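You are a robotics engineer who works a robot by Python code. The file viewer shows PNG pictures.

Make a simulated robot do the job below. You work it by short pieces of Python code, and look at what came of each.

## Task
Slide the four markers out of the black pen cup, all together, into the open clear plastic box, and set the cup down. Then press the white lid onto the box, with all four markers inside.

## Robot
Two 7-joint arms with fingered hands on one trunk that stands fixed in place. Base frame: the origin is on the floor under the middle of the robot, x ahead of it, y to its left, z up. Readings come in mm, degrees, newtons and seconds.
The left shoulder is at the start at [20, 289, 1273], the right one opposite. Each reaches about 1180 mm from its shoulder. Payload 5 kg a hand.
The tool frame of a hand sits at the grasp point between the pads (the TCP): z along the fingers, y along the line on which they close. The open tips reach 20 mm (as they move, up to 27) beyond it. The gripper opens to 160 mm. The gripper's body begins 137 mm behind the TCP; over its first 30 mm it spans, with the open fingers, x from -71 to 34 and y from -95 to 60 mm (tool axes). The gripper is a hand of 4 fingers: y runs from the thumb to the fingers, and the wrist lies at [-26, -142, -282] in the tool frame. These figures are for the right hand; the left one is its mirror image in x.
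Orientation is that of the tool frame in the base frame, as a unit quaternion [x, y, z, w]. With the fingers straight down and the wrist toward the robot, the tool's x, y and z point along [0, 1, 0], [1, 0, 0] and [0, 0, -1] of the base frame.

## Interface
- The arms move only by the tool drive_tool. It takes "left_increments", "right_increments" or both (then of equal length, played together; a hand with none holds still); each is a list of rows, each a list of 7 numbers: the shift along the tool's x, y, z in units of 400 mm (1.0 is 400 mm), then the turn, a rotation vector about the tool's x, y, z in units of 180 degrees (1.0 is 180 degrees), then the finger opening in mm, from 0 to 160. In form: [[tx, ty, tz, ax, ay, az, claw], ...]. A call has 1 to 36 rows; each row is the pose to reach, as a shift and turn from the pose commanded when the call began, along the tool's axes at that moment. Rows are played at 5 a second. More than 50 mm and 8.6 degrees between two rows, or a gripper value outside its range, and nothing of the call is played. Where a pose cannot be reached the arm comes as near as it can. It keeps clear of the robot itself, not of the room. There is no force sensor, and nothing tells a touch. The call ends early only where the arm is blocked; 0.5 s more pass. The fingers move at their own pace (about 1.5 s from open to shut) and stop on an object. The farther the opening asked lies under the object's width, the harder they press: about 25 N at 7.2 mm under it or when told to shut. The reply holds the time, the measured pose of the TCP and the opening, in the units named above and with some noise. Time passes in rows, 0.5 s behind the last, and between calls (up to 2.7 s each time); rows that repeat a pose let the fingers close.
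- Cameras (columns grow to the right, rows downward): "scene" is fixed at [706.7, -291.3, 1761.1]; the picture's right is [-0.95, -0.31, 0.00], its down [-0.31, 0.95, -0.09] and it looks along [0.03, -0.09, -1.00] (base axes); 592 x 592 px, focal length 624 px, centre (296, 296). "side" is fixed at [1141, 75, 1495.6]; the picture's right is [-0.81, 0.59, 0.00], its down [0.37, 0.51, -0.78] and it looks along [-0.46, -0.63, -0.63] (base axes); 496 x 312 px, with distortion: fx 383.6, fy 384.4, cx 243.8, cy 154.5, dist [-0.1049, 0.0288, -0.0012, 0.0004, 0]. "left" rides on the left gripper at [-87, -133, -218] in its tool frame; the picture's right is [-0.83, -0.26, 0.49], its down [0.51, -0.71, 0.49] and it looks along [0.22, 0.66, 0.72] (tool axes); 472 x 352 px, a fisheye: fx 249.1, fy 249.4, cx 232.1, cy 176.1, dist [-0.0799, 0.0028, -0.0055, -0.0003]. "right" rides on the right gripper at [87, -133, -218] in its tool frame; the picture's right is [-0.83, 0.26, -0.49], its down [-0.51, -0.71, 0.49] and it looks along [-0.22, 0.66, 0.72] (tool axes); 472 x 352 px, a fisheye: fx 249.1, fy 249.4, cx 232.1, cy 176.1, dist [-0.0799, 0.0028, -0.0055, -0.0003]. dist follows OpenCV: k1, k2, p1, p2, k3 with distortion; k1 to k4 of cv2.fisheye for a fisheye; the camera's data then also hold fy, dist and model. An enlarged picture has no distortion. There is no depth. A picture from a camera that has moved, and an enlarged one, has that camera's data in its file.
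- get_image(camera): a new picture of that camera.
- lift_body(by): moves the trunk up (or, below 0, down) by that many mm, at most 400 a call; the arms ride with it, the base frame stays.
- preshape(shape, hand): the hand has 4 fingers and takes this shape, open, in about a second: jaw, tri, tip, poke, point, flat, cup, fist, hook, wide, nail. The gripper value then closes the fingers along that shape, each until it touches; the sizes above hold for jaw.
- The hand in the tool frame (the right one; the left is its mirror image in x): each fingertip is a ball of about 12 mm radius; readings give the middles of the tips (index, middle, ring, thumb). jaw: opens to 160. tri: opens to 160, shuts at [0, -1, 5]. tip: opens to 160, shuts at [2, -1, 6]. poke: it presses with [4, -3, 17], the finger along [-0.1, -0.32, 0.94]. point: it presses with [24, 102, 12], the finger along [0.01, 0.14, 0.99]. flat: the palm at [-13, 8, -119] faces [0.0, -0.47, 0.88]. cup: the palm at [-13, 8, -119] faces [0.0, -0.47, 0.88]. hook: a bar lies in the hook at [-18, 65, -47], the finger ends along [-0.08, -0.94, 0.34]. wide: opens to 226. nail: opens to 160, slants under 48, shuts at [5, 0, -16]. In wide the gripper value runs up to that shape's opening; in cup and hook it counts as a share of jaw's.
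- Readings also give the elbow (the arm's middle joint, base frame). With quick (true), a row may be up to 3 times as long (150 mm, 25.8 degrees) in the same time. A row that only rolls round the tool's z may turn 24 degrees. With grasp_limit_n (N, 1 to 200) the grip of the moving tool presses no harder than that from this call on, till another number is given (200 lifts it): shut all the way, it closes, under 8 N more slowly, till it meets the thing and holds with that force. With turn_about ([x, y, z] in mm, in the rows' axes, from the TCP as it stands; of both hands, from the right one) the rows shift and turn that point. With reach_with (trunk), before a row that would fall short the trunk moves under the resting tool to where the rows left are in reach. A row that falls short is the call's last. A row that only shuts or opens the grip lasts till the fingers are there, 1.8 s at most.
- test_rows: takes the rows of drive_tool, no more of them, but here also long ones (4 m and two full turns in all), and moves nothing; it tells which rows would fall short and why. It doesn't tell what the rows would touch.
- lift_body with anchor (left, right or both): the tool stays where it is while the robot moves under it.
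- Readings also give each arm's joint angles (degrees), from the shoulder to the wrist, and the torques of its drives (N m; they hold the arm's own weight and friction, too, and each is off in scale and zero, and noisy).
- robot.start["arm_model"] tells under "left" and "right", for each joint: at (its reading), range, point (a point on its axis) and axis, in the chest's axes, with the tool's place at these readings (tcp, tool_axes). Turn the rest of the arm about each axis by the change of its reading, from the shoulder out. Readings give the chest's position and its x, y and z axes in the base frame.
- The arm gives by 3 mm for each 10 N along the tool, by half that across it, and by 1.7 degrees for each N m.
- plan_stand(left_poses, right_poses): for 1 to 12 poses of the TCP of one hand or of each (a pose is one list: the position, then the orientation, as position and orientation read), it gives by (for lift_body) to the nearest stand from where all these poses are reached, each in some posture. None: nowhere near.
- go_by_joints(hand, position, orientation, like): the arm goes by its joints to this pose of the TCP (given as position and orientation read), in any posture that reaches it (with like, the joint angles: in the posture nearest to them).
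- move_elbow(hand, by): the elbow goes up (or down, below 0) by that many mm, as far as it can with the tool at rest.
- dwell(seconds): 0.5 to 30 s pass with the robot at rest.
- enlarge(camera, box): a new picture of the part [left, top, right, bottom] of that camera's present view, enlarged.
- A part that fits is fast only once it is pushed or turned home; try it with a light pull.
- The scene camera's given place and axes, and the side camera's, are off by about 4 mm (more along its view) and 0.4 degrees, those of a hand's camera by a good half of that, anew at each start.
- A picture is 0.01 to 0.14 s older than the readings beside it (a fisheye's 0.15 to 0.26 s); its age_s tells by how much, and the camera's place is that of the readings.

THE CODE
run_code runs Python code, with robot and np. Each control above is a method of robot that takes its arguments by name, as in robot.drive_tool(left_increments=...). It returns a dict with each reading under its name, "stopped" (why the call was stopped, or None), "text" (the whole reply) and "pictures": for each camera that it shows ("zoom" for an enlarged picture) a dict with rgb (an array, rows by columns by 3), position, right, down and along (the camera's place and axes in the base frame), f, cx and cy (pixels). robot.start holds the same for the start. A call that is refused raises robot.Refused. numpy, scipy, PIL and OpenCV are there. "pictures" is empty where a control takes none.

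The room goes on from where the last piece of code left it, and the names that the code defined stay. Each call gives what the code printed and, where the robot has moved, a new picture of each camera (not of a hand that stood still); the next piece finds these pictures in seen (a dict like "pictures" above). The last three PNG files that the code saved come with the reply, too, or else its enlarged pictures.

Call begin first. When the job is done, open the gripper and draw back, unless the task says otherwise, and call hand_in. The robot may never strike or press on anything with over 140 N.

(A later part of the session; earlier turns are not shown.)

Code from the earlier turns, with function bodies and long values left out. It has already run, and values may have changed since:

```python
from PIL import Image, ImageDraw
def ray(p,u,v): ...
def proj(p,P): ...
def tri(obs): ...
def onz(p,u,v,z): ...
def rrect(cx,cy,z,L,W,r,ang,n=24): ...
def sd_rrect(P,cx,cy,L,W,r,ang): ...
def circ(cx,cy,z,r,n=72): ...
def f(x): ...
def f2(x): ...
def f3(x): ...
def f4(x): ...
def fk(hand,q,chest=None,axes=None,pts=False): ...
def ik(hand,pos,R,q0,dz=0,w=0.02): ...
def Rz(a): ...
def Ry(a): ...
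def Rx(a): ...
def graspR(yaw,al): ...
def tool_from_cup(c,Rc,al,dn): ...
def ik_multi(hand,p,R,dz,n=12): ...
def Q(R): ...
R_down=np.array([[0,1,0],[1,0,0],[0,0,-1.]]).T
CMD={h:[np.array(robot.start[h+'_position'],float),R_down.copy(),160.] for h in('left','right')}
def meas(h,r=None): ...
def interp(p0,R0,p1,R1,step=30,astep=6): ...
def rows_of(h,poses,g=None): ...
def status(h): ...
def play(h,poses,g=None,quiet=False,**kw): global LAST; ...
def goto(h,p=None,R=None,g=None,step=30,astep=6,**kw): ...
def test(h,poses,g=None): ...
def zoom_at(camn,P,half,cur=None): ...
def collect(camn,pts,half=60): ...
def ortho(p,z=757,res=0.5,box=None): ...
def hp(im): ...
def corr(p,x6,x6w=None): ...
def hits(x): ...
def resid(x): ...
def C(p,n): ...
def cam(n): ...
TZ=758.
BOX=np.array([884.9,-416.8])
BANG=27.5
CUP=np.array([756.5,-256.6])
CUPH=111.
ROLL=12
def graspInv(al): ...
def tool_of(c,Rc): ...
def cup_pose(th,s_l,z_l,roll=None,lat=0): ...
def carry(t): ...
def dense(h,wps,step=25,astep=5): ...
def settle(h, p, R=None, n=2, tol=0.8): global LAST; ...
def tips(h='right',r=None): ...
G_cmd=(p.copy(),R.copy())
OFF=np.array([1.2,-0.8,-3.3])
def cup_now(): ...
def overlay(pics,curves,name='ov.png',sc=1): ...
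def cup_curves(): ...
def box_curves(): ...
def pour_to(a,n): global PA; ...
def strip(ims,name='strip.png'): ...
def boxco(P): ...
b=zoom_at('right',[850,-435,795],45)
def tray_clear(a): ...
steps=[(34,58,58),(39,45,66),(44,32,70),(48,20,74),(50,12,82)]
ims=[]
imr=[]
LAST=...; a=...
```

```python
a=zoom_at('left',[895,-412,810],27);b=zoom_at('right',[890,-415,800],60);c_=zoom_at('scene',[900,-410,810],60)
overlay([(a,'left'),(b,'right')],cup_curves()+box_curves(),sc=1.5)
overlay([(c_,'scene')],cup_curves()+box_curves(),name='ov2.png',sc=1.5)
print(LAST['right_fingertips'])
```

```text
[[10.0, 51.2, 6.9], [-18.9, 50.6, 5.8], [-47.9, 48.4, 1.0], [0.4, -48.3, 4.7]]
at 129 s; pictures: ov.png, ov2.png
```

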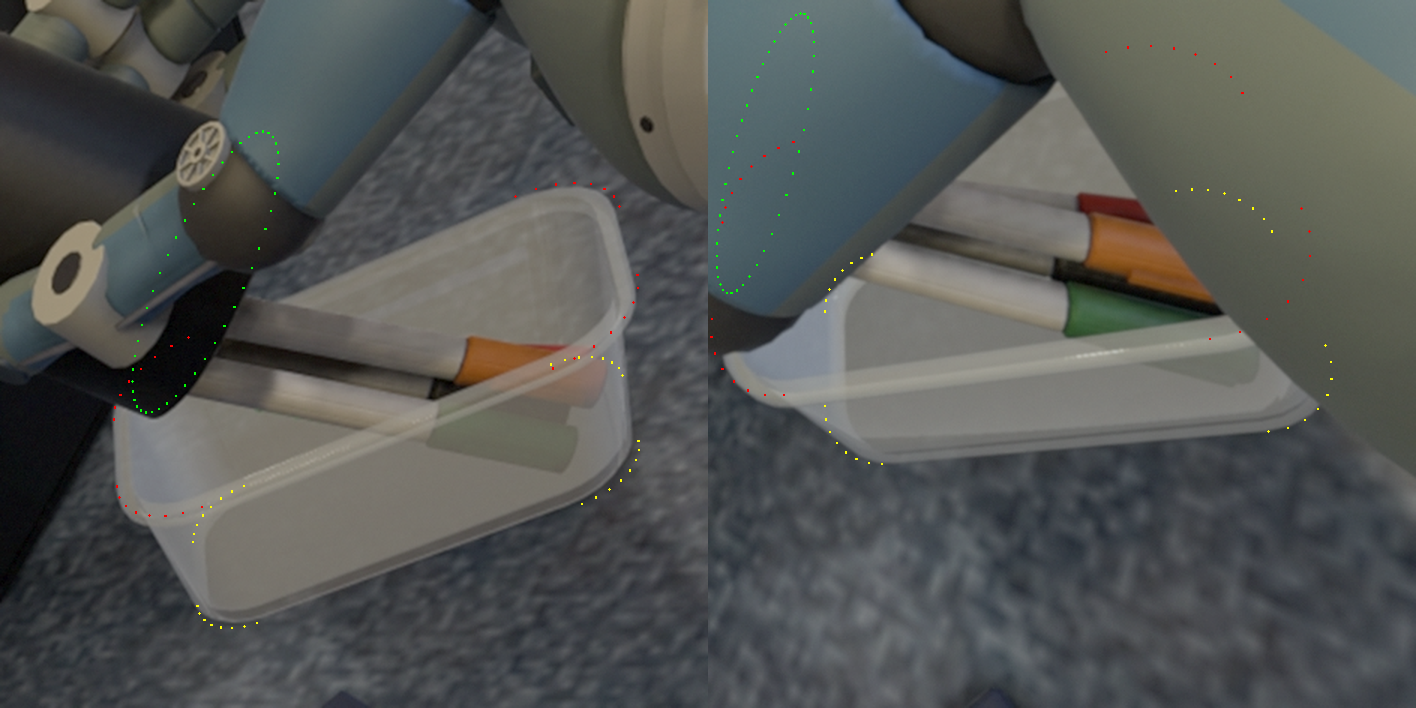

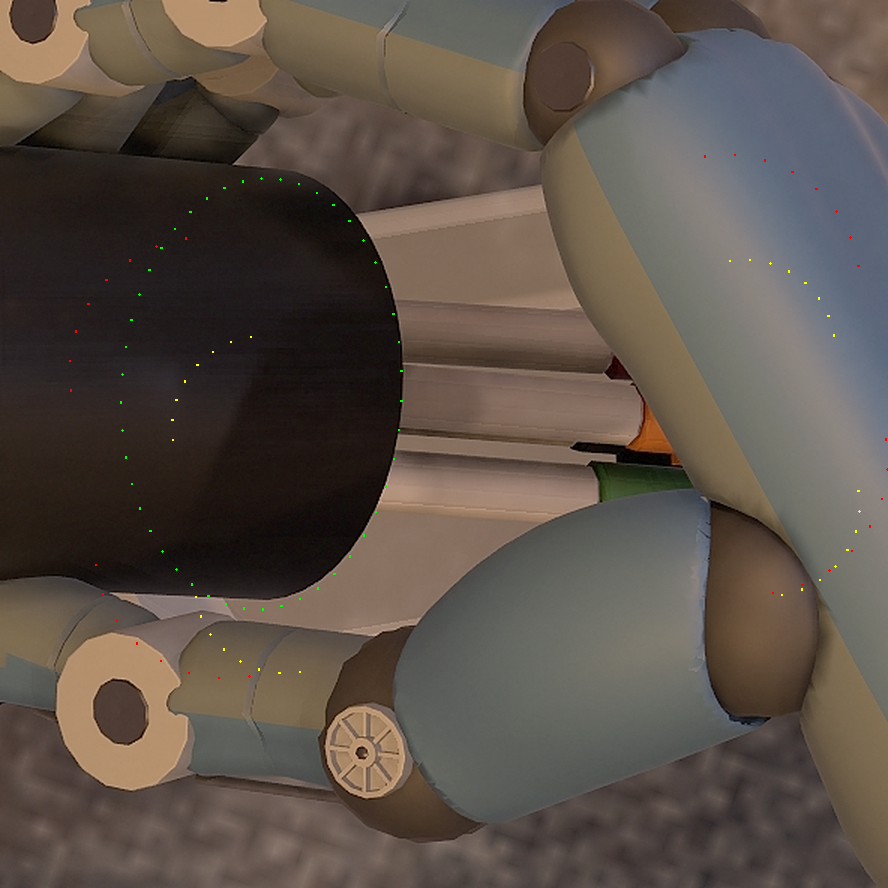

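```python
def T3(l,r_,s_=None):
    o=[(C(a,'left'),l[0]/1.5,l[1]/1.5),(C(b,'right'),(r_[0]-708)/1.5,r_[1]/1.5)]
    if s_: o.append((C(c_,'scene'),s_[0]/1.5,s_[1]/1.5))
    X,res=tri(o);return boxco(X),np.array(res)
print('g junction',T3((433,422),(1066,310),(597,490)))
print('g tip',T3((571,450),(1256,362)))
print('o junction',T3((463,362),(1089,237),(640,415)))
print('k junction',T3((432,392),(1054,268)))
print('lip',boxco(cup_now()[0]+cup_now()[1]@Rz(-ROLL)@[42,0,0]))
```

```text
g junction (array([100.2, -15.2,  33.5]), array([[-2.1, -0.3, -1.1],
       [ 1.4, -1. ,  1.1],
       [ 0.7,  1.3, -0.1]]))
g tip (array([137.4, -26.3,  13.4]), array([[-1.7, -0.7, -0.3],
       [ 1.7,  0.7,  0.3]]))
o junction (array([112.7,  -1.7,  41.8]), array([[-1.8, -0.6, -0.5],
       [ 1.1,  0.2,  0.4],
       [ 0.7,  0.4,  0. ]]))
k junction (array([101.1,  -8.3,  40.3]), array([[-1.1, -0.3, -0.4],
       [ 1.1,  0.3,  0.4]]))
lip [12.9  0.9 79.4]
at 129 s; pictures: none, as the robot has not moved
```

```python
PA=(50,12,80,ROLL,0)
ims=[];imr=[]
for a_ in [(52,28,76,ROLL,-5),(52,36,76,ROLL,-10)]:
    pour_to(a_,8);LAST=robot.dwell(seconds=1);ims.append(zoom_at('left',[885,-417,800],27));imr.append(zoom_at('right',[880,-420,800],60))
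strip(ims);strip(imr,'strip2.png')
```

```text
right p [ 927.9 -388.9  906.5] err [-1.1 -0.8  2.4] rot err [0.21, 0.04, -0.17] gap 71.9 q [98.4, 25.2, 25.4, 86.9, 4.8, 70.7, 43.8] elbow [431.8, -463.8, 1303.1] t 131.4 stop None
cup err [-0.  -1.3 -0.9]
right p [ 918.  -388.7  907.2] err [-1.6 -1.3  3.1] rot err [0.21, 0.04, -0.17] gap 71.6 q [98.7, 25.6, 25.1, 88.5, 4.5, 71.8, 44.0] elbow [427.1, -468.5, 1305.7] t 134.3 stop None
cup err [-0.5 -1.9 -0.2]
at 135 s; pictures: scene, right, side, strip.png, strip2.png
```

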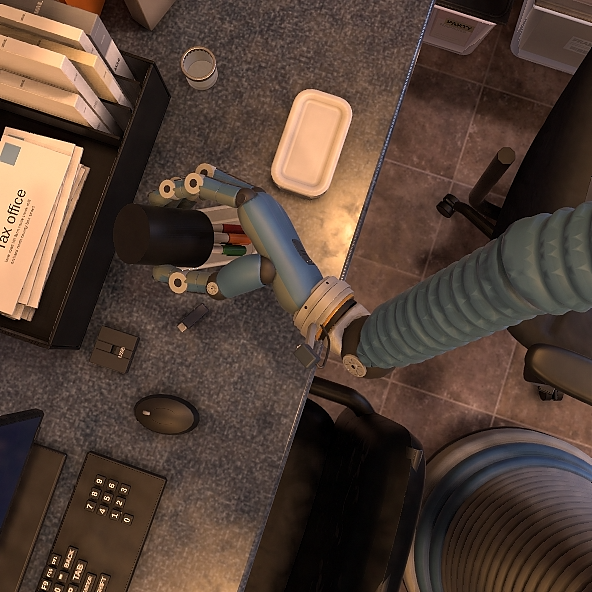

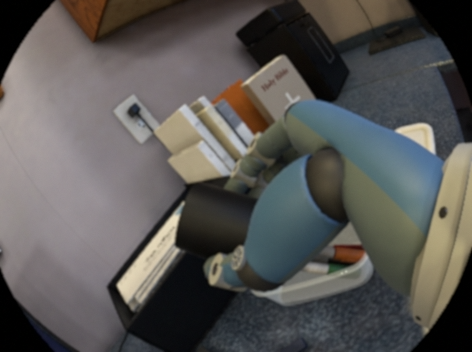

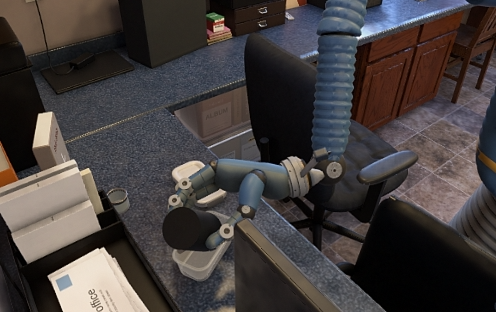

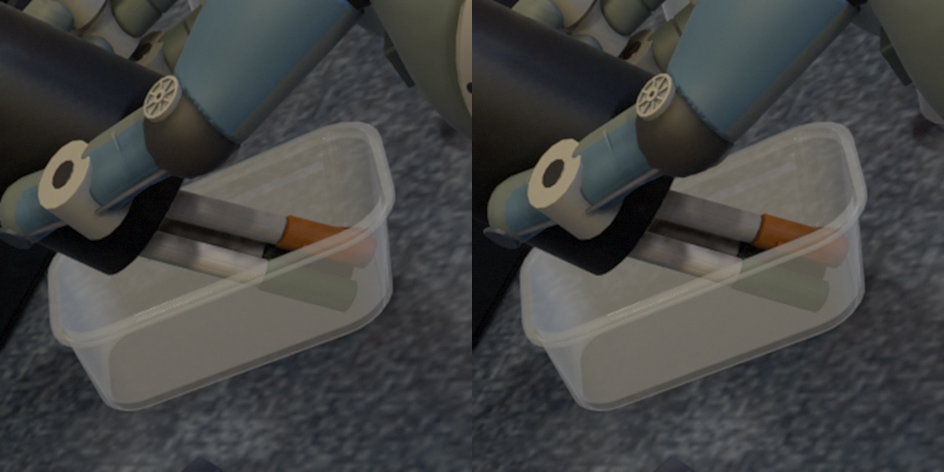

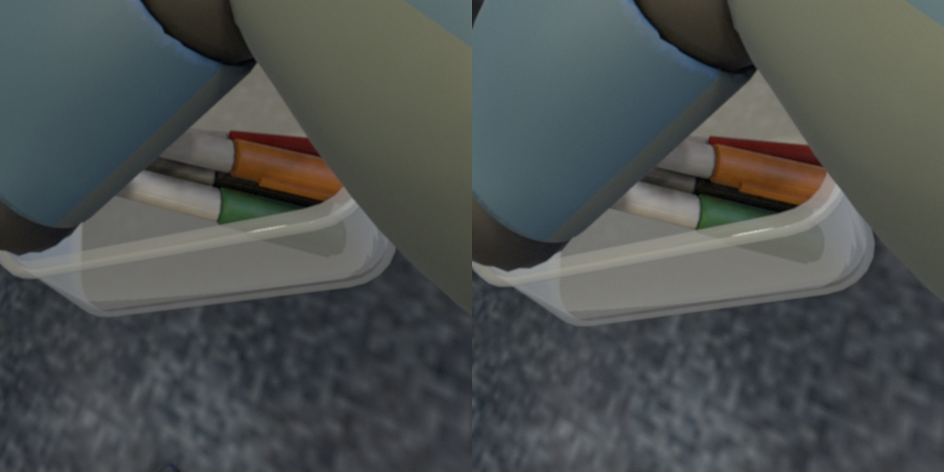

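```python
print(tray_clear((52,0,100)))
pour_to((52,18,80,ROLL,-3),7)
pour_to((52,0,100,ROLL,-3),3)
LAST=robot.dwell(seconds=1.5)
a=zoom_at('left',[885,-417,800],30);b=zoom_at('right',[880,-420,800],65);c_=zoom_at('scene',[895,-412,800],65)
strip([a,b,c_])
```

```text
24.786361683592347
right p [ 938.3 -384.1  911.2] err [-0.5  1.2  3.1] rot err [0.13, 0.12, -0.08] gap 71.6 q [98.4, 24.6, 25.7, 85.4, 5.5, 69.6, 43.3] elbow [434.7, -461.5, 1305.1] t 137.3 stop None
cup err [ 0.5  0.5 -0.1]
right p [ 953.5 -378.3  929.9] err [-1.3 -1.3  1.8] rot err [0.12, 0.02, -0.24] gap 71.6 q [99.9, 23.9, 26.3, 84.5, 7.3, 67.8, 41.6] elbow [433.4, -456.6, 1314.9] t 138.4 stop None
cup err [-0.2 -1.9 -1.5]
at 140 s; pictures: scene, right, side, strip.png
```

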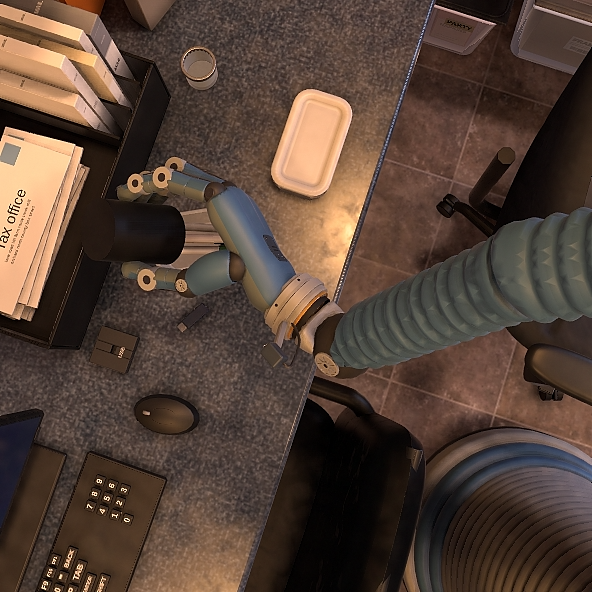

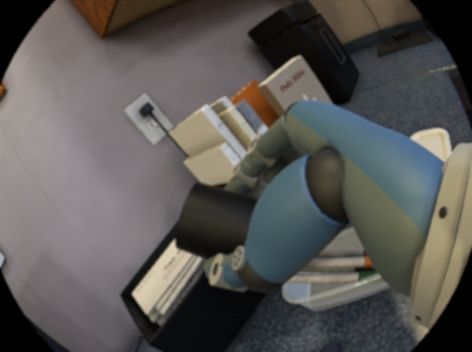

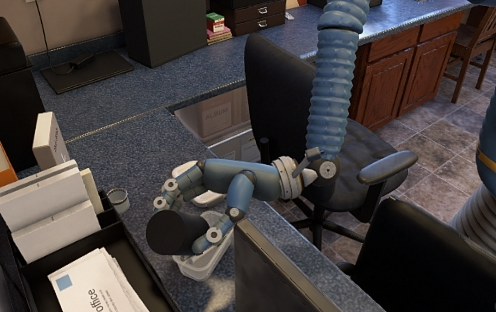

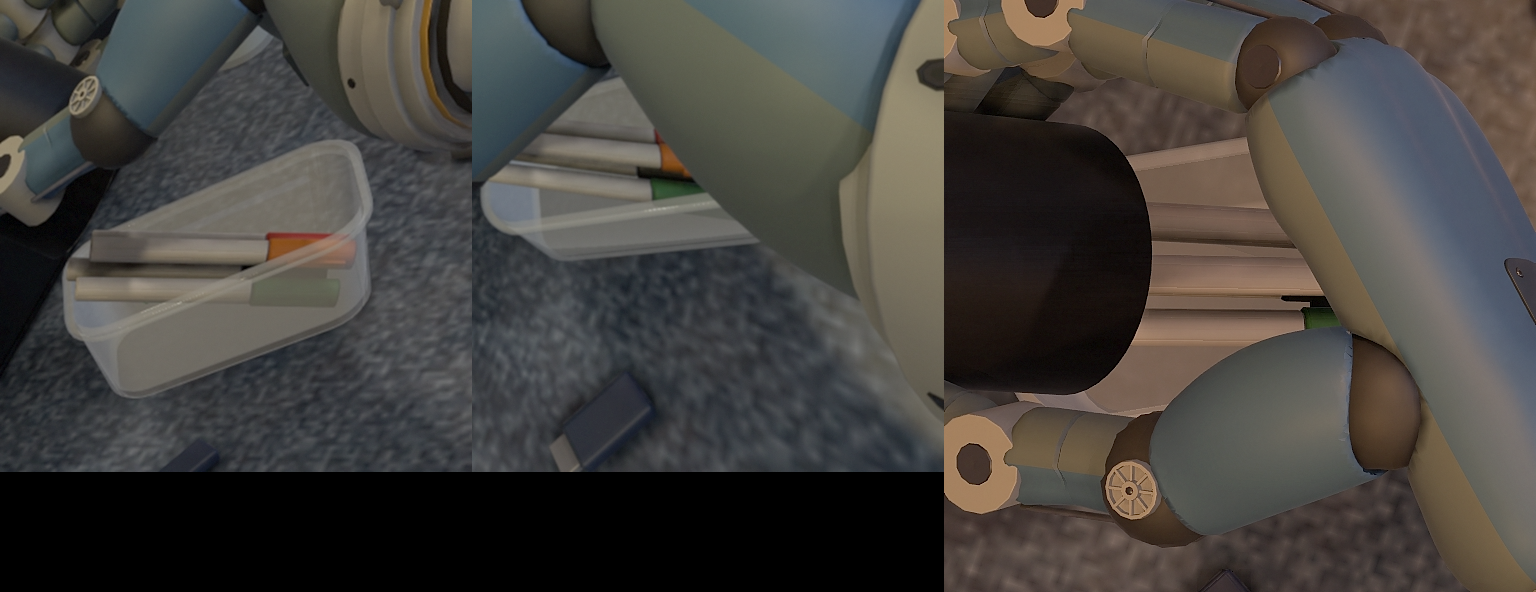

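```python
pour_to((40,40,140,ROLL,0),8)
pour_to((10,90,150,ROLL,0),10)
pour_to((-15,110,150,ROLL,0),8)
u20=np.array([0,0,20.])
cw=[(carry(t)[0]+OFF+u20*t,carry(t)[1]) for t in np.linspace(1,0,33)]
play('right',dense('right',cw,step=20,astep=6))
goto('right',G_cmd[0]+[0,0,15],G_cmd[1],step=15)
a=zoom_at('left',[885,-417,800],30);b=zoom_at('side',[885,-417,790],45);c_=zoom_at('scene',[885,-417,800],65)
d_=zoom_at('scene',np.r_[CUP,870],90)
strip([c_,b]);strip([d_],'strip2.png')
print(LAST['right_fingertips'])
```

```text
right p [ 933.9 -390.8  969.6] err [-0.4  0.2  2.7] rot err [-0.03, 0.24, -0.31] gap 71.5 q [111.5, 25.1, 22.7, 93.0, 18.1, 61.3, 27.9] elbow [412.2, -466.4, 1394.4] t 142.3 stop None
cup err [ 0.5 -0.4 -0.5]
right p [ 919.5 -398.3  962.8] err [-0.9 -0.1  2. ] rot err [0.25, 0.03, -0.06] gap 71.5 q [120.8, 14.6, 15.4, 87.5, 57.2, 45.2, -12.9] elbow [411.2, -392.9, 1468.3] t 144.7 stop None
cup err [ 0.2 -0.7 -1.4]
right p [ 917.4 -398.5  938.8] err [-2.4  0.1  3.3] rot err [-0.06, -0.02, 0.16] gap 71.4 q [114.6, 8.5, 18.3, 68.4, 90.1, 53.1, -60.0] elbow [438.9, -343.2, 1429.1] t 146.9 stop None
cup err [-1.1 -0.8  0. ]
right p [ 752.8 -257.9  953.5] err [0.2 0.2 4.2] rot err [-0.07, -0.12, -0.3] gap 71.8 q [122.7, 36.0, 9.4, 112.8, -69.4, 47.1, -81.9] elbow [344.7, -547.7, 1442.9] t 154.9 stop None
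right p [ 751.6 -256.5  828.1] err [-0.5  2.1  3.7] rot err [-0.16, -0.28, -0.36] gap 71.8 q [104.6, 33.4, 13.2, 102.5, -69.9, 54.7, -85.0] elbow [392.2, -528.6, 1338.4] t 157.2 stop None
[[10.2, 51.2, 7.0], [-19.5, 49.0, 5.2], [-48.3, 47.5, 0.2], [0.5, -47.1, 4.0]]
at 157 s; pictures: scene, right, side, strip.png, strip2.png
```

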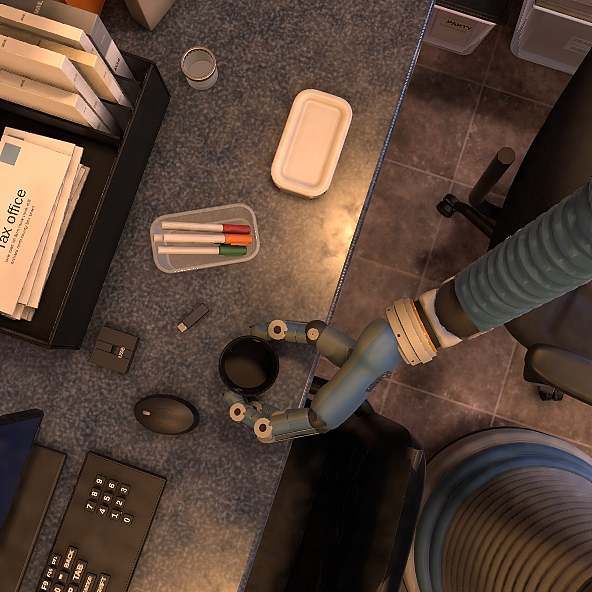

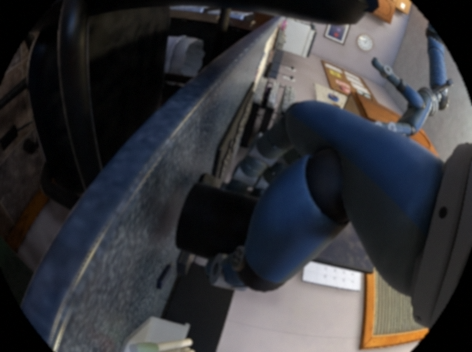

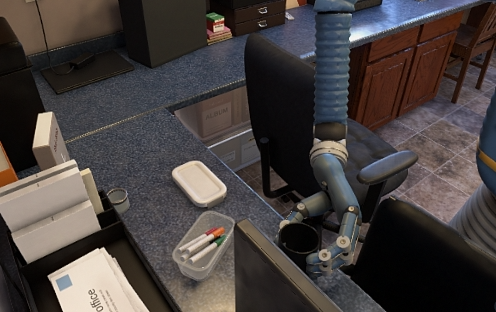

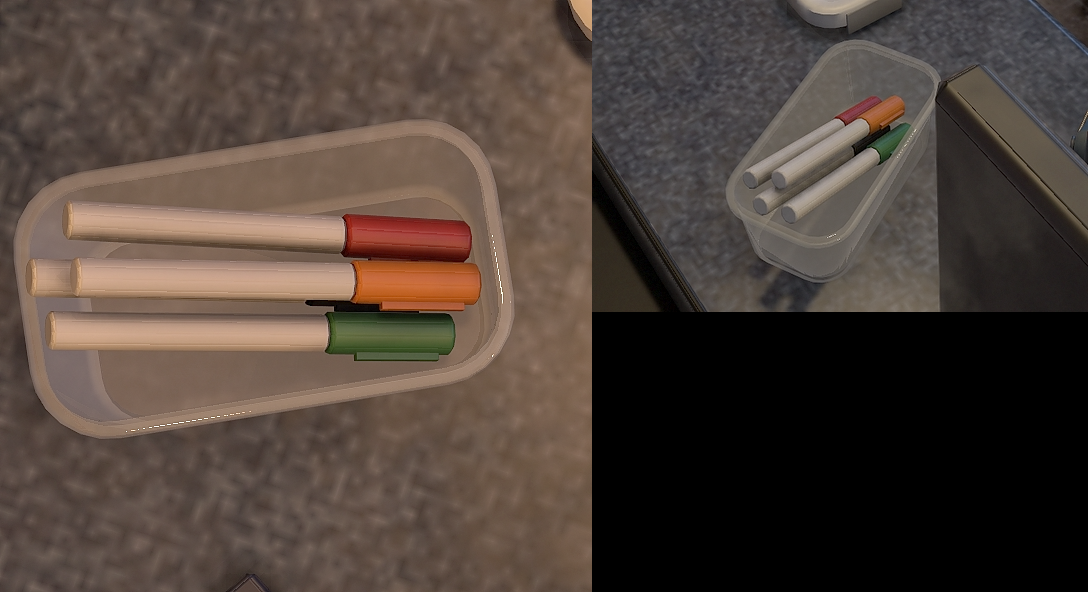

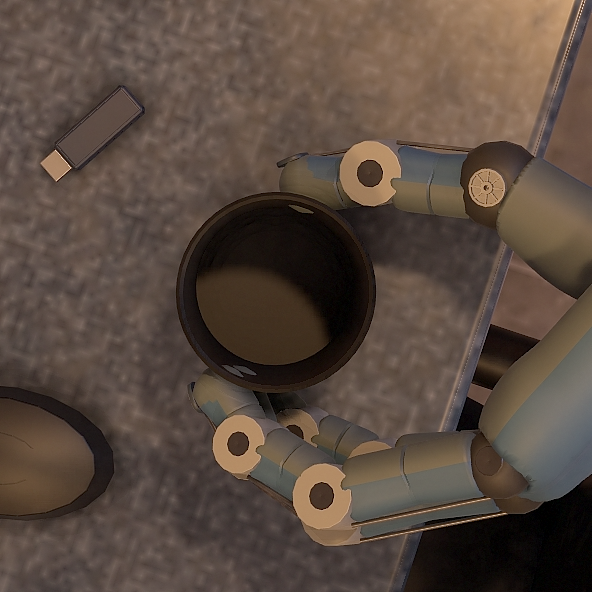

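```python
ma,mb,mc=a,b,c_
goto('right',G_cmd[0]+[0,0,-1.0],G_cmd[1],step=3)
p,R,_=CMD['right']
play('right',[(p,R,g) for g in (70,74,78,84,95,115,130,130)])
goto('right',p+[0,0,170],step=15)
d_=zoom_at('scene',np.r_[CUP,870],90)
a=zoom_at('left',[885,-417,800],30);b=zoom_at('right',[885,-417,790],55)
strip([d_,a,b])
for n,s_,d in [('red tail',(66,220),(750-592,180)),('orange tail',(76,278),(780-592,180)),('black tail',(30,277),(762-592,205)),('green tail',(52,331),(790-592,214)),
               ('red j',(345,235),(841-592,117)),('orange j',(354,282),(864-592,125)),('green j',(328,333),(873-592,153)),('red tip',(468,241),(877-592,100)),('orange tip',(478,284),(900-592,103))]:
    X,res=tri([(C(mc,'scene'),*s_),(C(mb,'side'),*d)]);print(n,boxco(X),res[0])
```

```text
right p [ 751.7 -257.7  813. ] err [-0.4  0.9  4.6] rot err [-0.16, -0.12, -0.36] gap 71.8 q [102.1, 33.3, 14.3, 100.6, -70.3, 54.8, -85.1] elbow [398.8, -528.1, 1323.8] t 158.8 stop None
right p [ 752.3 -257.6  811.5] err [0.2 1.  3.1] rot err [-0.0, -0.12, -0.39] gap 129.9 q [102.0, 33.4, 14.2, 100.6, -70.4, 54.8, -85.1] elbow [396.2, -529.8, 1323.7] t 162.0 stop None
right p [ 750.4 -257.4  980.7] err [-1.7  1.2  2.3] rot err [-0.18, 0.13, -0.36] gap 129.8 q [126.0, 36.6, 9.1, 114.3, -69.7, 45.0, -80.9] elbow [333.3, -548.7, 1464.2] t 164.9 stop None
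red tail [21.6 27.7 68.5] [-0.1  0.1 -0. ]
orange tail [23.8  5.7 78.7] [-0.  0. -0.]
black tail [ 7.7  9.8 71. ] [-0.3  0.3 -0.1]
green tail [11.6 -8.2 67.8] [-0.  0. -0.]
red j [109.7  14.9  40.2] [ 0.3 -0.3  0.1]
orange j [110.5  -2.3  40.3] [-0.  0. -0.]
green j [ 98.2 -16.3  32. ] [ 0.3 -0.3  0.1]
red tip [150.2  10.7  17.3] [ 0.1 -0.1  0. ]
orange tip [151.7  -6.5  21.8] [-0.4  0.4 -0.1]
at 165 s; pictures: scene, right, side, strip.png
```

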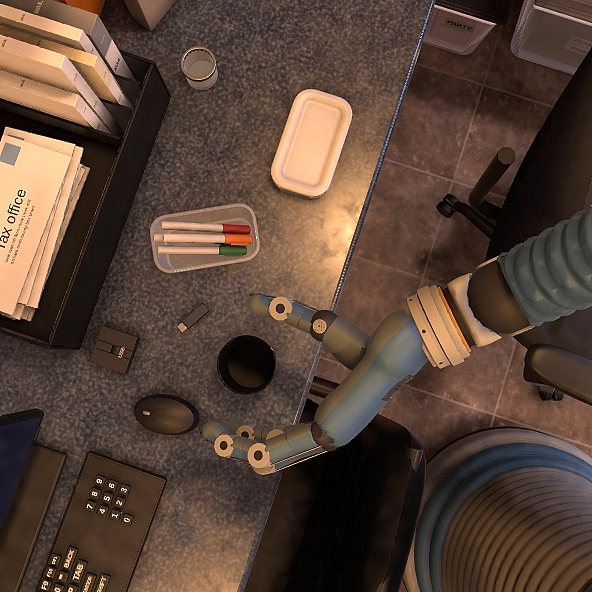

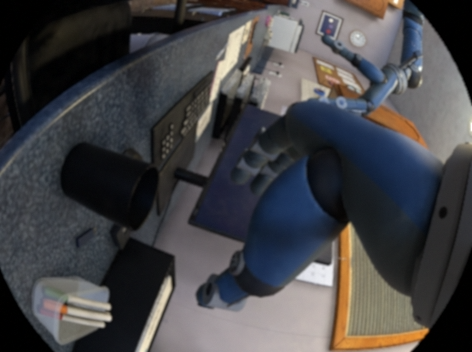

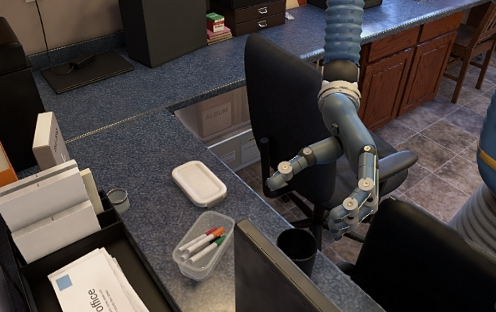

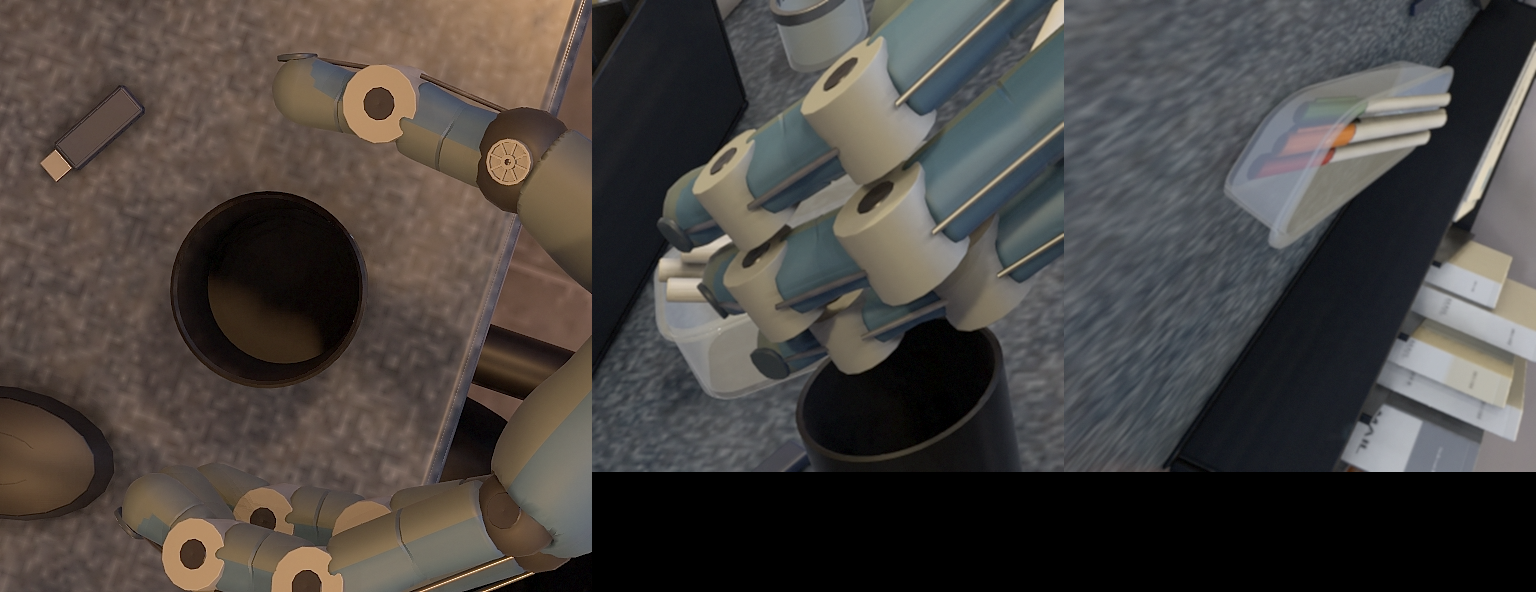

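```python
def Rtop(ang): return Rz(ang-90)@R_down   # tool x along ang, z down
uB=Rz(BANG)[:,0]
pB=np.r_[BOX,0]+uB*10
wp=[(carry(t)[0]+[0,0,50],carry(t)[1]) for t in np.linspace(0.1,0.6,6)]+[(pB+[0,0,930]+OFF,Rtop(BANG))]
test('right',wp+[(pB+[0,0,810],Rtop(BANG))])
play('right',dense('right',wp),g=130)
LAST=robot.dwell(seconds=0.5)
a=zoom_at('left',[885,-417,800],27);b=zoom_at('right',[885,-417,800],55);c_=zoom_at('side',[885,-417,790],40)
overlay([(a,'left'),(b,'right')],box_curves(),sc=1.6);strip([c_],'strip2.png')
```

```text
every row is in reach
right fingertips at the last pose, as now bent (base frame): [[937.0, -476.0, 806.0], [911.0, -489.0, 807.0], [885.0, -504.0, 812.0], [857.0, -342.0, 809.0]]
right p [ 895.4 -413.6  929.5] err [ 0.4 -0.6  2.8] rot err [0.22, 0.05, -0.21] gap 129.8 q [113.9, 8.9, 14.7, 60.9, 113.3, 52.8, -79.3] elbow [438.3, -350.7, 1425.8] t 173.6 stop None
at 174 s; pictures: scene, right, side, ov.png, strip2.png
```

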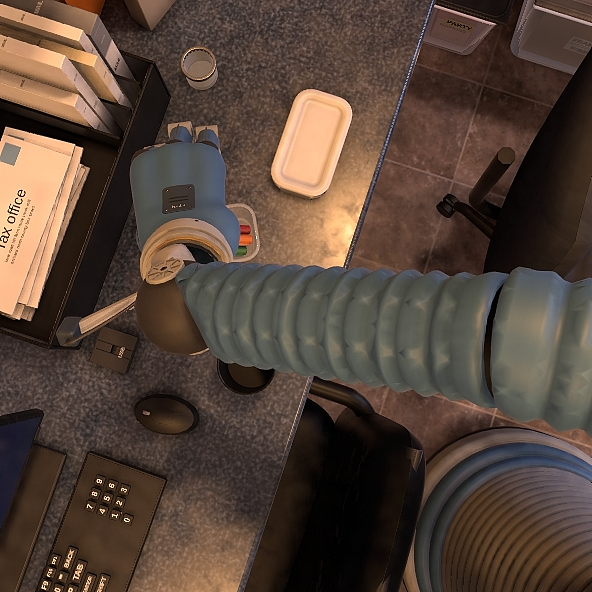

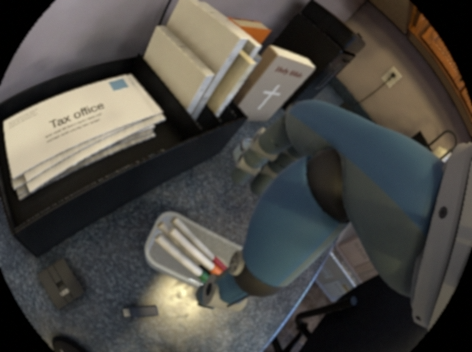

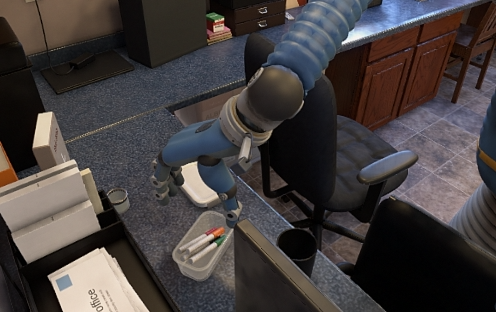

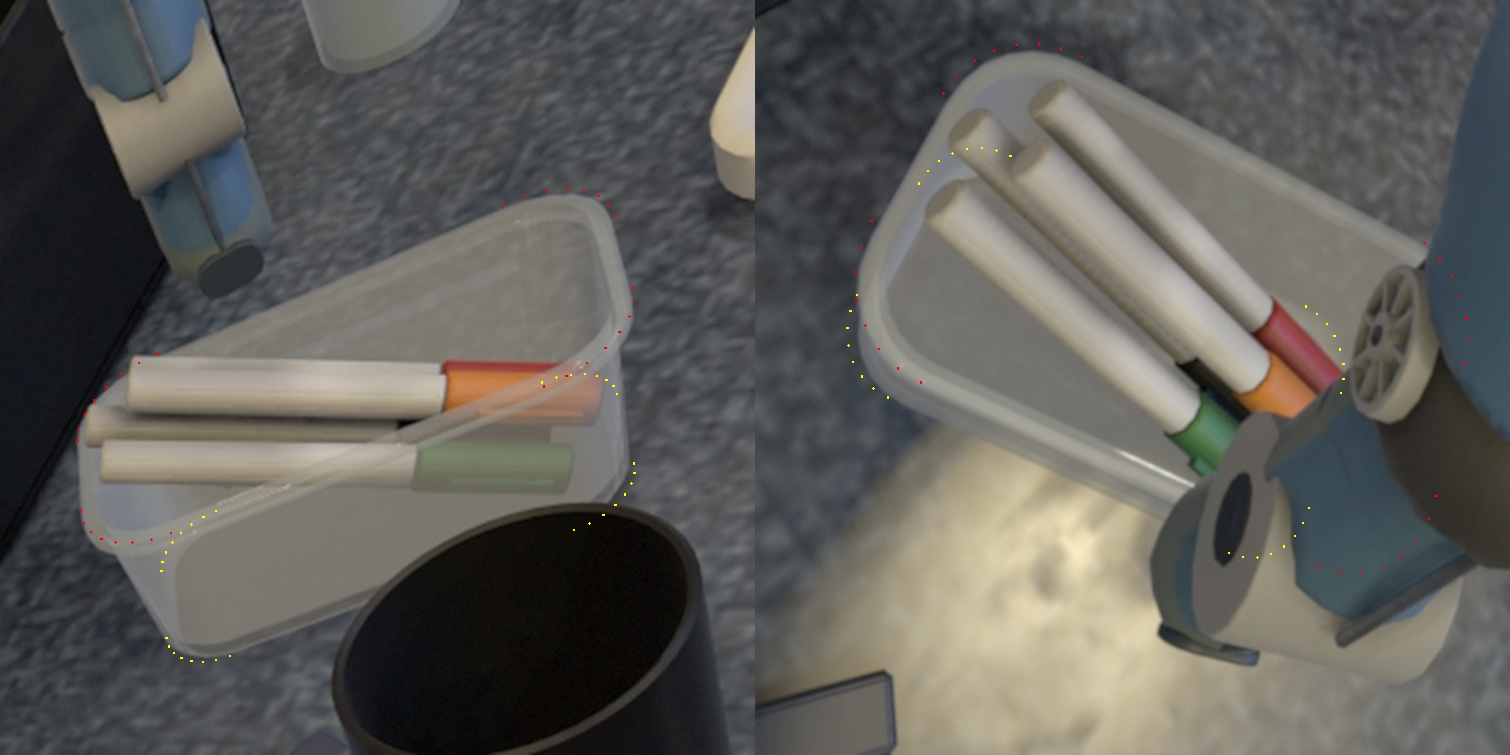

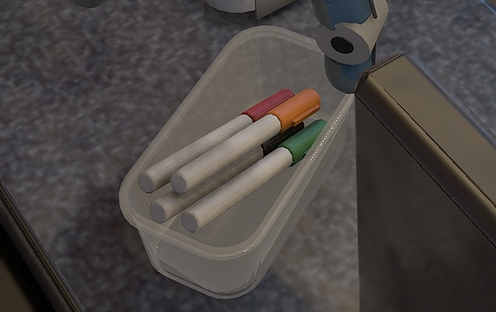

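```python
for n,l,r_,d in [('red',None,(1048,97),(146,183)),('orange',(133,388),(1028,158),(179,183)),('black',(90,425),(968,124),(157,212)),('green',(105,461),(944,200),(190,221))]:
    o=[(C(b,'right'),(r_[0]-755)/1.6,r_[1]/1.6),(C(c_,'side'),*d)]
    if l:o.append((C(a,'left'),l[0]/1.6,l[1]/1.6))
    X,res=tri(o);print(n,boxco(X),np.array(res).ravel())
# true-to-scale plan view at the rim's height
im,ok=ortho(C(mc,'scene'),z=818,res=0.25,box=(790,990,-500,-330))
im=Image.fromarray(im[::-1]).rotate(-BANG,center=((BOX[0]-790)*4,(-330-BOX[1])*4),resample=Image.BICUBIC);d=ImageDraw.Draw(im)
cx,cy=(BOX[0]-790)*4,(-330-BOX[1])*4
for u,v,_ in rrect(0,0,0,164,92.4,27.8,0,12): d.ellipse([cx+u*4-1,cy+v*4-1,cx+u*4+1,cy+v*4+1],fill='red')
im.save('plan.png')
```

```text
red [23.7 28.9 65.2] [ 0.3 -0.5  0.3 -0.3  0.5 -0.3]
orange [24.3  6.  77.6] [ 0.5 -0.3  0.2 -0.3  0.7 -0.4 -0.3 -0.4  0.2]
black [ 7.8 10.5 68.7] [ 0.8 -0.   0.1 -0.2  0.8 -0.5 -0.6 -0.8  0.3]
green [11.6 -8.4 67.3] [ 0.9 -0.2  0.2 -0.3  1.  -0.6 -0.6 -0.8  0.4]
at 174 s; pictures: plan.png
```

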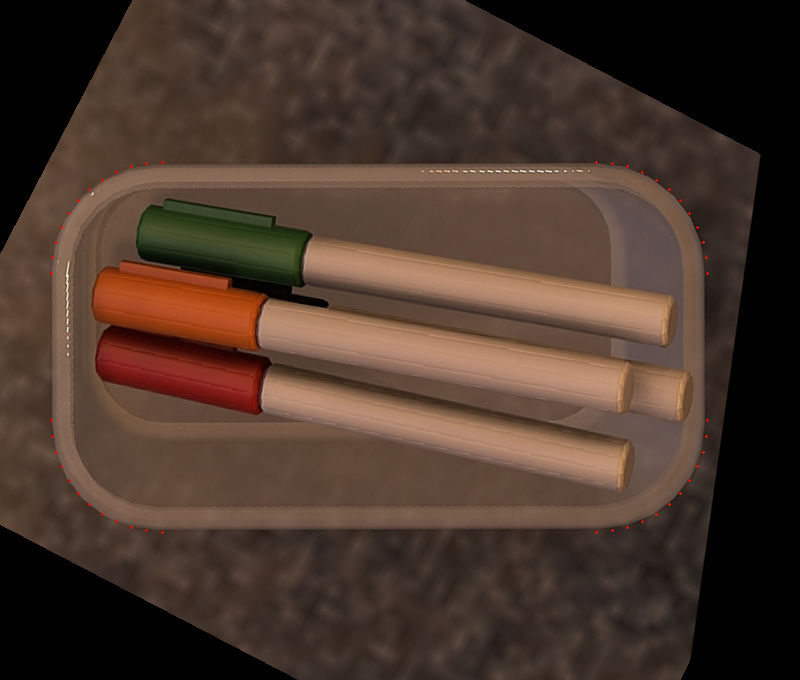

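```python
pBg=pB+[0,0,810]+OFF
goto('right',pBg,Rtop(BANG),g=125,step=15)
p,R,_=CMD['right']
play('right',[(p,R,g) for g in (110,100,95,91,87,83,80,78,78)],grasp_limit_n=18)
print(LAST['right_fingertips'])
B_pose=meas('right');B_cmd=p.copy()
b0=zoom_at('right',[885,-417,800],75)
goto('right',p+[0,0,25],step=6)
a=zoom_at('left',[885,-417,820],32);b=zoom_at('right',[885,-417,825],75)
strip([b0,b,a])
```

```text
right p [ 894.7 -411.4  808.6] err [-0.3  1.6  1.9] rot err [0.11, 0.03, -0.09] gap 125.4 q [102.8, 6.5, 11.9, 54.7, 112.6, 47.4, -75.2] elbow [460.0, -335.1, 1340.1] t 176.8 stop None
right p [ 894.4 -412.6  808.4] err [-0.6  0.4  1.7] rot err [0.11, 0.03, -0.09] gap 79.0 q [102.9, 6.6, 11.8, 54.9, 112.5, 47.2, -75.0] elbow [461.7, -331.8, 1342.7] t 181.0 stop None
[[10.3, 51.7, 7.2], [-19.5, 52.1, 5.9], [-49.2, 52.8, 0.2], [0.4, -52.8, 4.9]]
right p [ 894.8 -414.   834.6] err [-0.2 -1.   2.9] rot err [0.11, 0.03, -0.09] gap 79.3 q [105.4, 7.2, 12.4, 56.7, 112.4, 48.2, -75.7] elbow [458.9, -336.4, 1360.5] t 182.6 stop None
at 183 s; pictures: scene, right, side, strip.png
```

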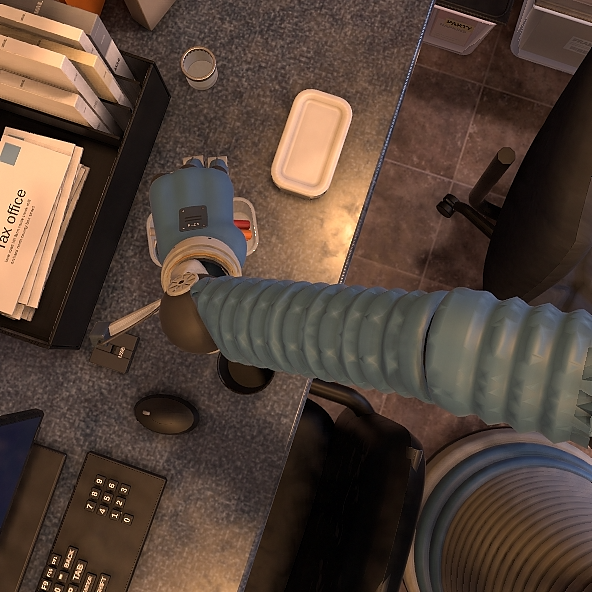

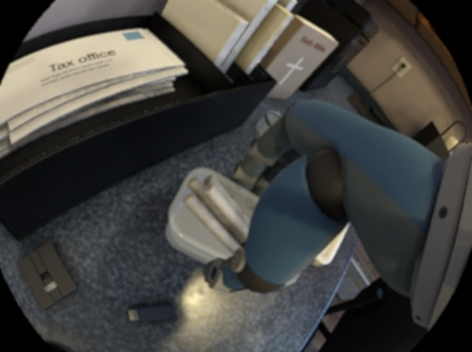

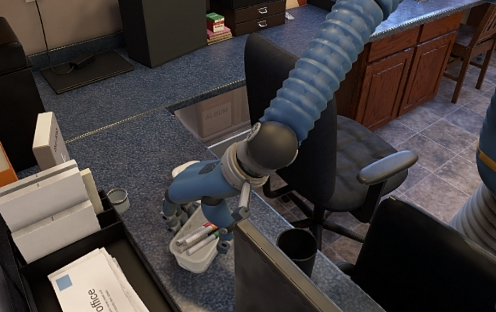

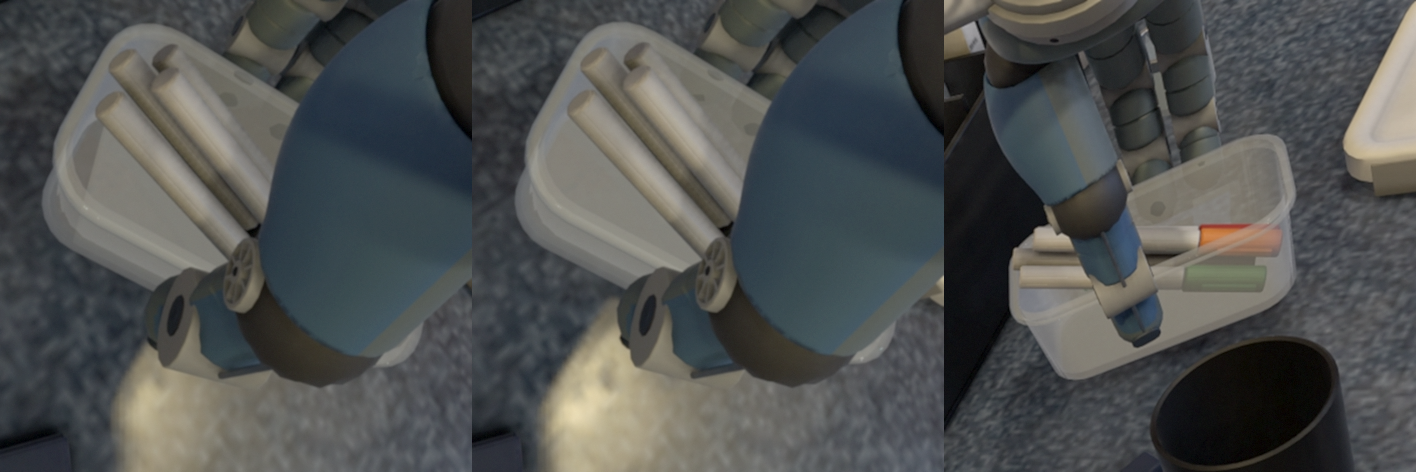

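```python
p,R,_=CMD['right']
play('right',[(p,R,g) for g in (73,73,73)])
def boxhold(tilt,side=0,dz=80,yaw=0,d=(0,0,0)):
    # tilt>0: cap (robot) end down; side>0: finger side down
    Rb=Rz(BANG+yaw)@Ry(-tilt)@Rx(side)
    return B_cmd+[0,0,dz]+np.array(d),Rb@Rz(-90)@R_down
goto('right',*boxhold(0),step=15)
ims=[]
for t in (20,35):
    goto('right',*boxhold(t),astep=4);LAST=robot.dwell(seconds=1.5);ims.append(zoom_at('right',meas('right')[0]+[10,5,0],75))
a=zoom_at('left',meas('right')[0],35)
strip(ims+[a])
```

```text
right p [ 894.  -413.1  833.9] err [-1.  -0.1  2.2] rot err [0.11, 0.03, -0.09] gap 77.2 q [105.5, 7.1, 12.4, 56.8, 112.3, 48.2, -75.5] elbow [458.9, -336.4, 1360.5] t 183.9 stop None
right p [ 893.7 -412.3  889.9] err [-1.3  0.7  3.2] rot err [0.14, -0.08, -0.09] gap 77.2 q [110.6, 8.2, 13.9, 59.7, 112.4, 50.8, -77.2] elbow [447.6, -346.1, 1402.2] t 185.2 stop None
right p [ 895.  -413.4  888.3] err [ 0.  -0.4  1.6] rot err [-0.19, 0.27, -0.14] gap 77.1 q [117.8, 4.4, -1.3, 79.5, 93.7, 22.5, -36.8] elbow [428.4, -327.3, 1453.5] t 187.6 stop None
right p [ 893.7 -413.   889.7] err [-1.3 -0.   3. ] rot err [0.28, 0.1, -0.0] gap 76.9 q [118.1, 14.4, 5.2, 88.9, 41.8, 28.4, 12.3] elbow [417.1, -397.9, 1451.5] t 191.3 stop None
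at 193 s; pictures: scene, right, side, strip.png
```

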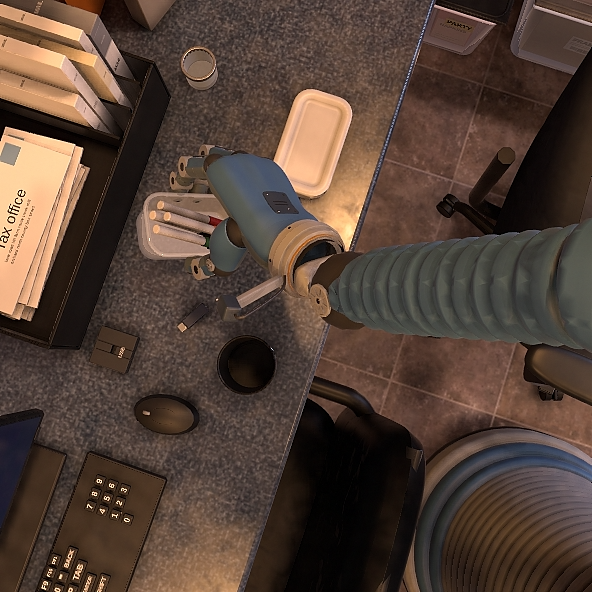

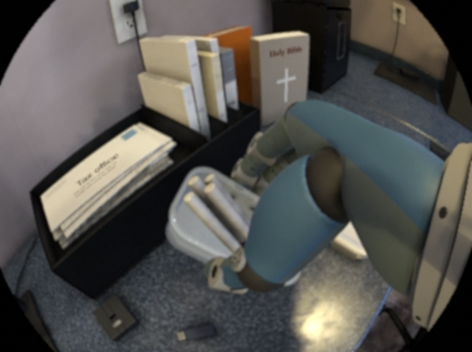

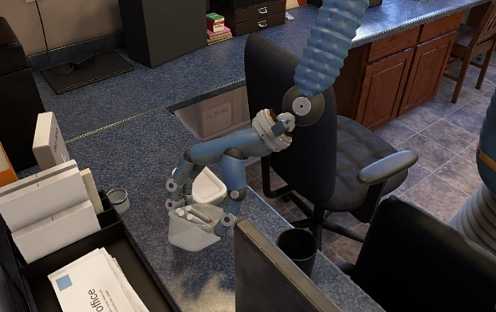

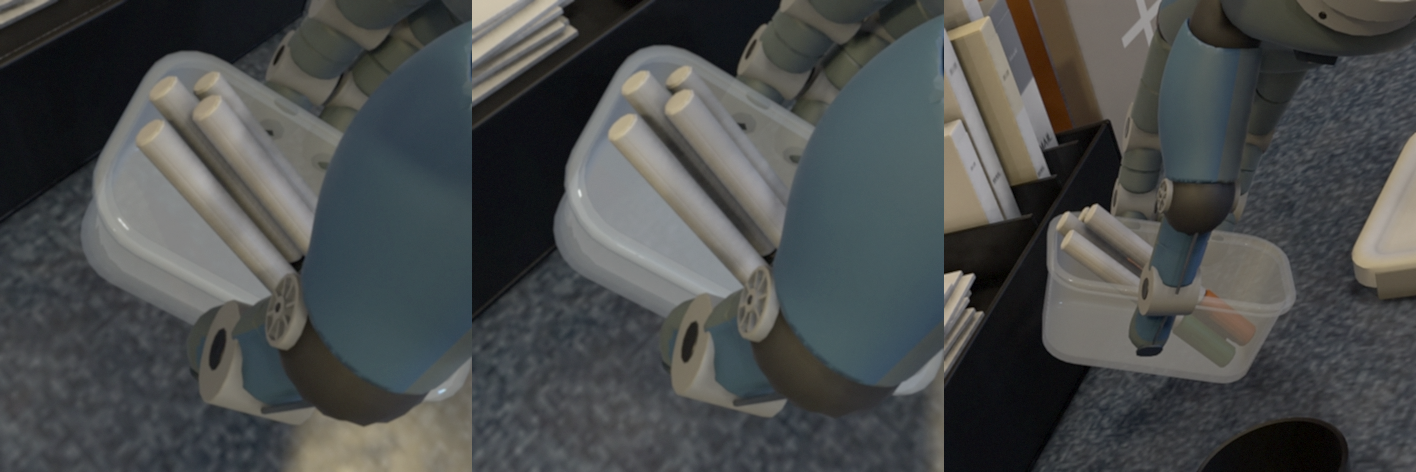

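```python
D=-30*uB
goto('right',*boxhold(35,0,90,d=D))
ims=[]
for sd in (25,-25):
    goto('right',*boxhold(35,sd,90,d=D),astep=6);LAST=robot.dwell(seconds=1.5);ims.append(zoom_at('right',meas('right')[0]+[10,5,0],75))
goto('right',*boxhold(35,0,90,d=D),astep=6)
ims.append(zoom_at('left',meas('right')[0],35))
strip(ims)
```

```text
right p [ 867.2 -426.8  899.4] err [-1.2  0.   2.7] rot err [0.19, 0.04, -0.01] gap 76.9 q [121.0, 17.5, 5.3, 94.3, 37.5, 30.9, 13.9] elbow [403.3, -420.6, 1465.1] t 193.8 stop None
right p [ 866.6 -428.   899.3] err [-1.8 -1.2  2.6] rot err [-0.12, -0.15, -0.02] gap 76.5 q [120.0, 27.0, 3.8, 80.8, 33.8, -5.6, 6.6] elbow [382.1, -489.5, 1447.3] t 195.6 stop None
right p [ 867.5 -426.4  899.8] err [-0.9  0.4  3.1] rot err [0.33, 0.36, 0.19] gap 76.4 q [113.5, 1.7, 4.3, 92.3, 55.0, 57.1, 17.0] elbow [444.4, -298.8, 1422.5] t 200.1 stop None
right p [ 867.8 -427.4  900. ] err [-0.6 -0.6  3.3] rot err [0.2, 0.31, 0.12] gap 76.3 q [121.1, 17.2, 4.9, 94.0, 37.7, 30.1, 14.0] elbow [406.5, -420.4, 1468.2] t 203.2 stop None
at 203 s; pictures: scene, right, side, strip.png
```

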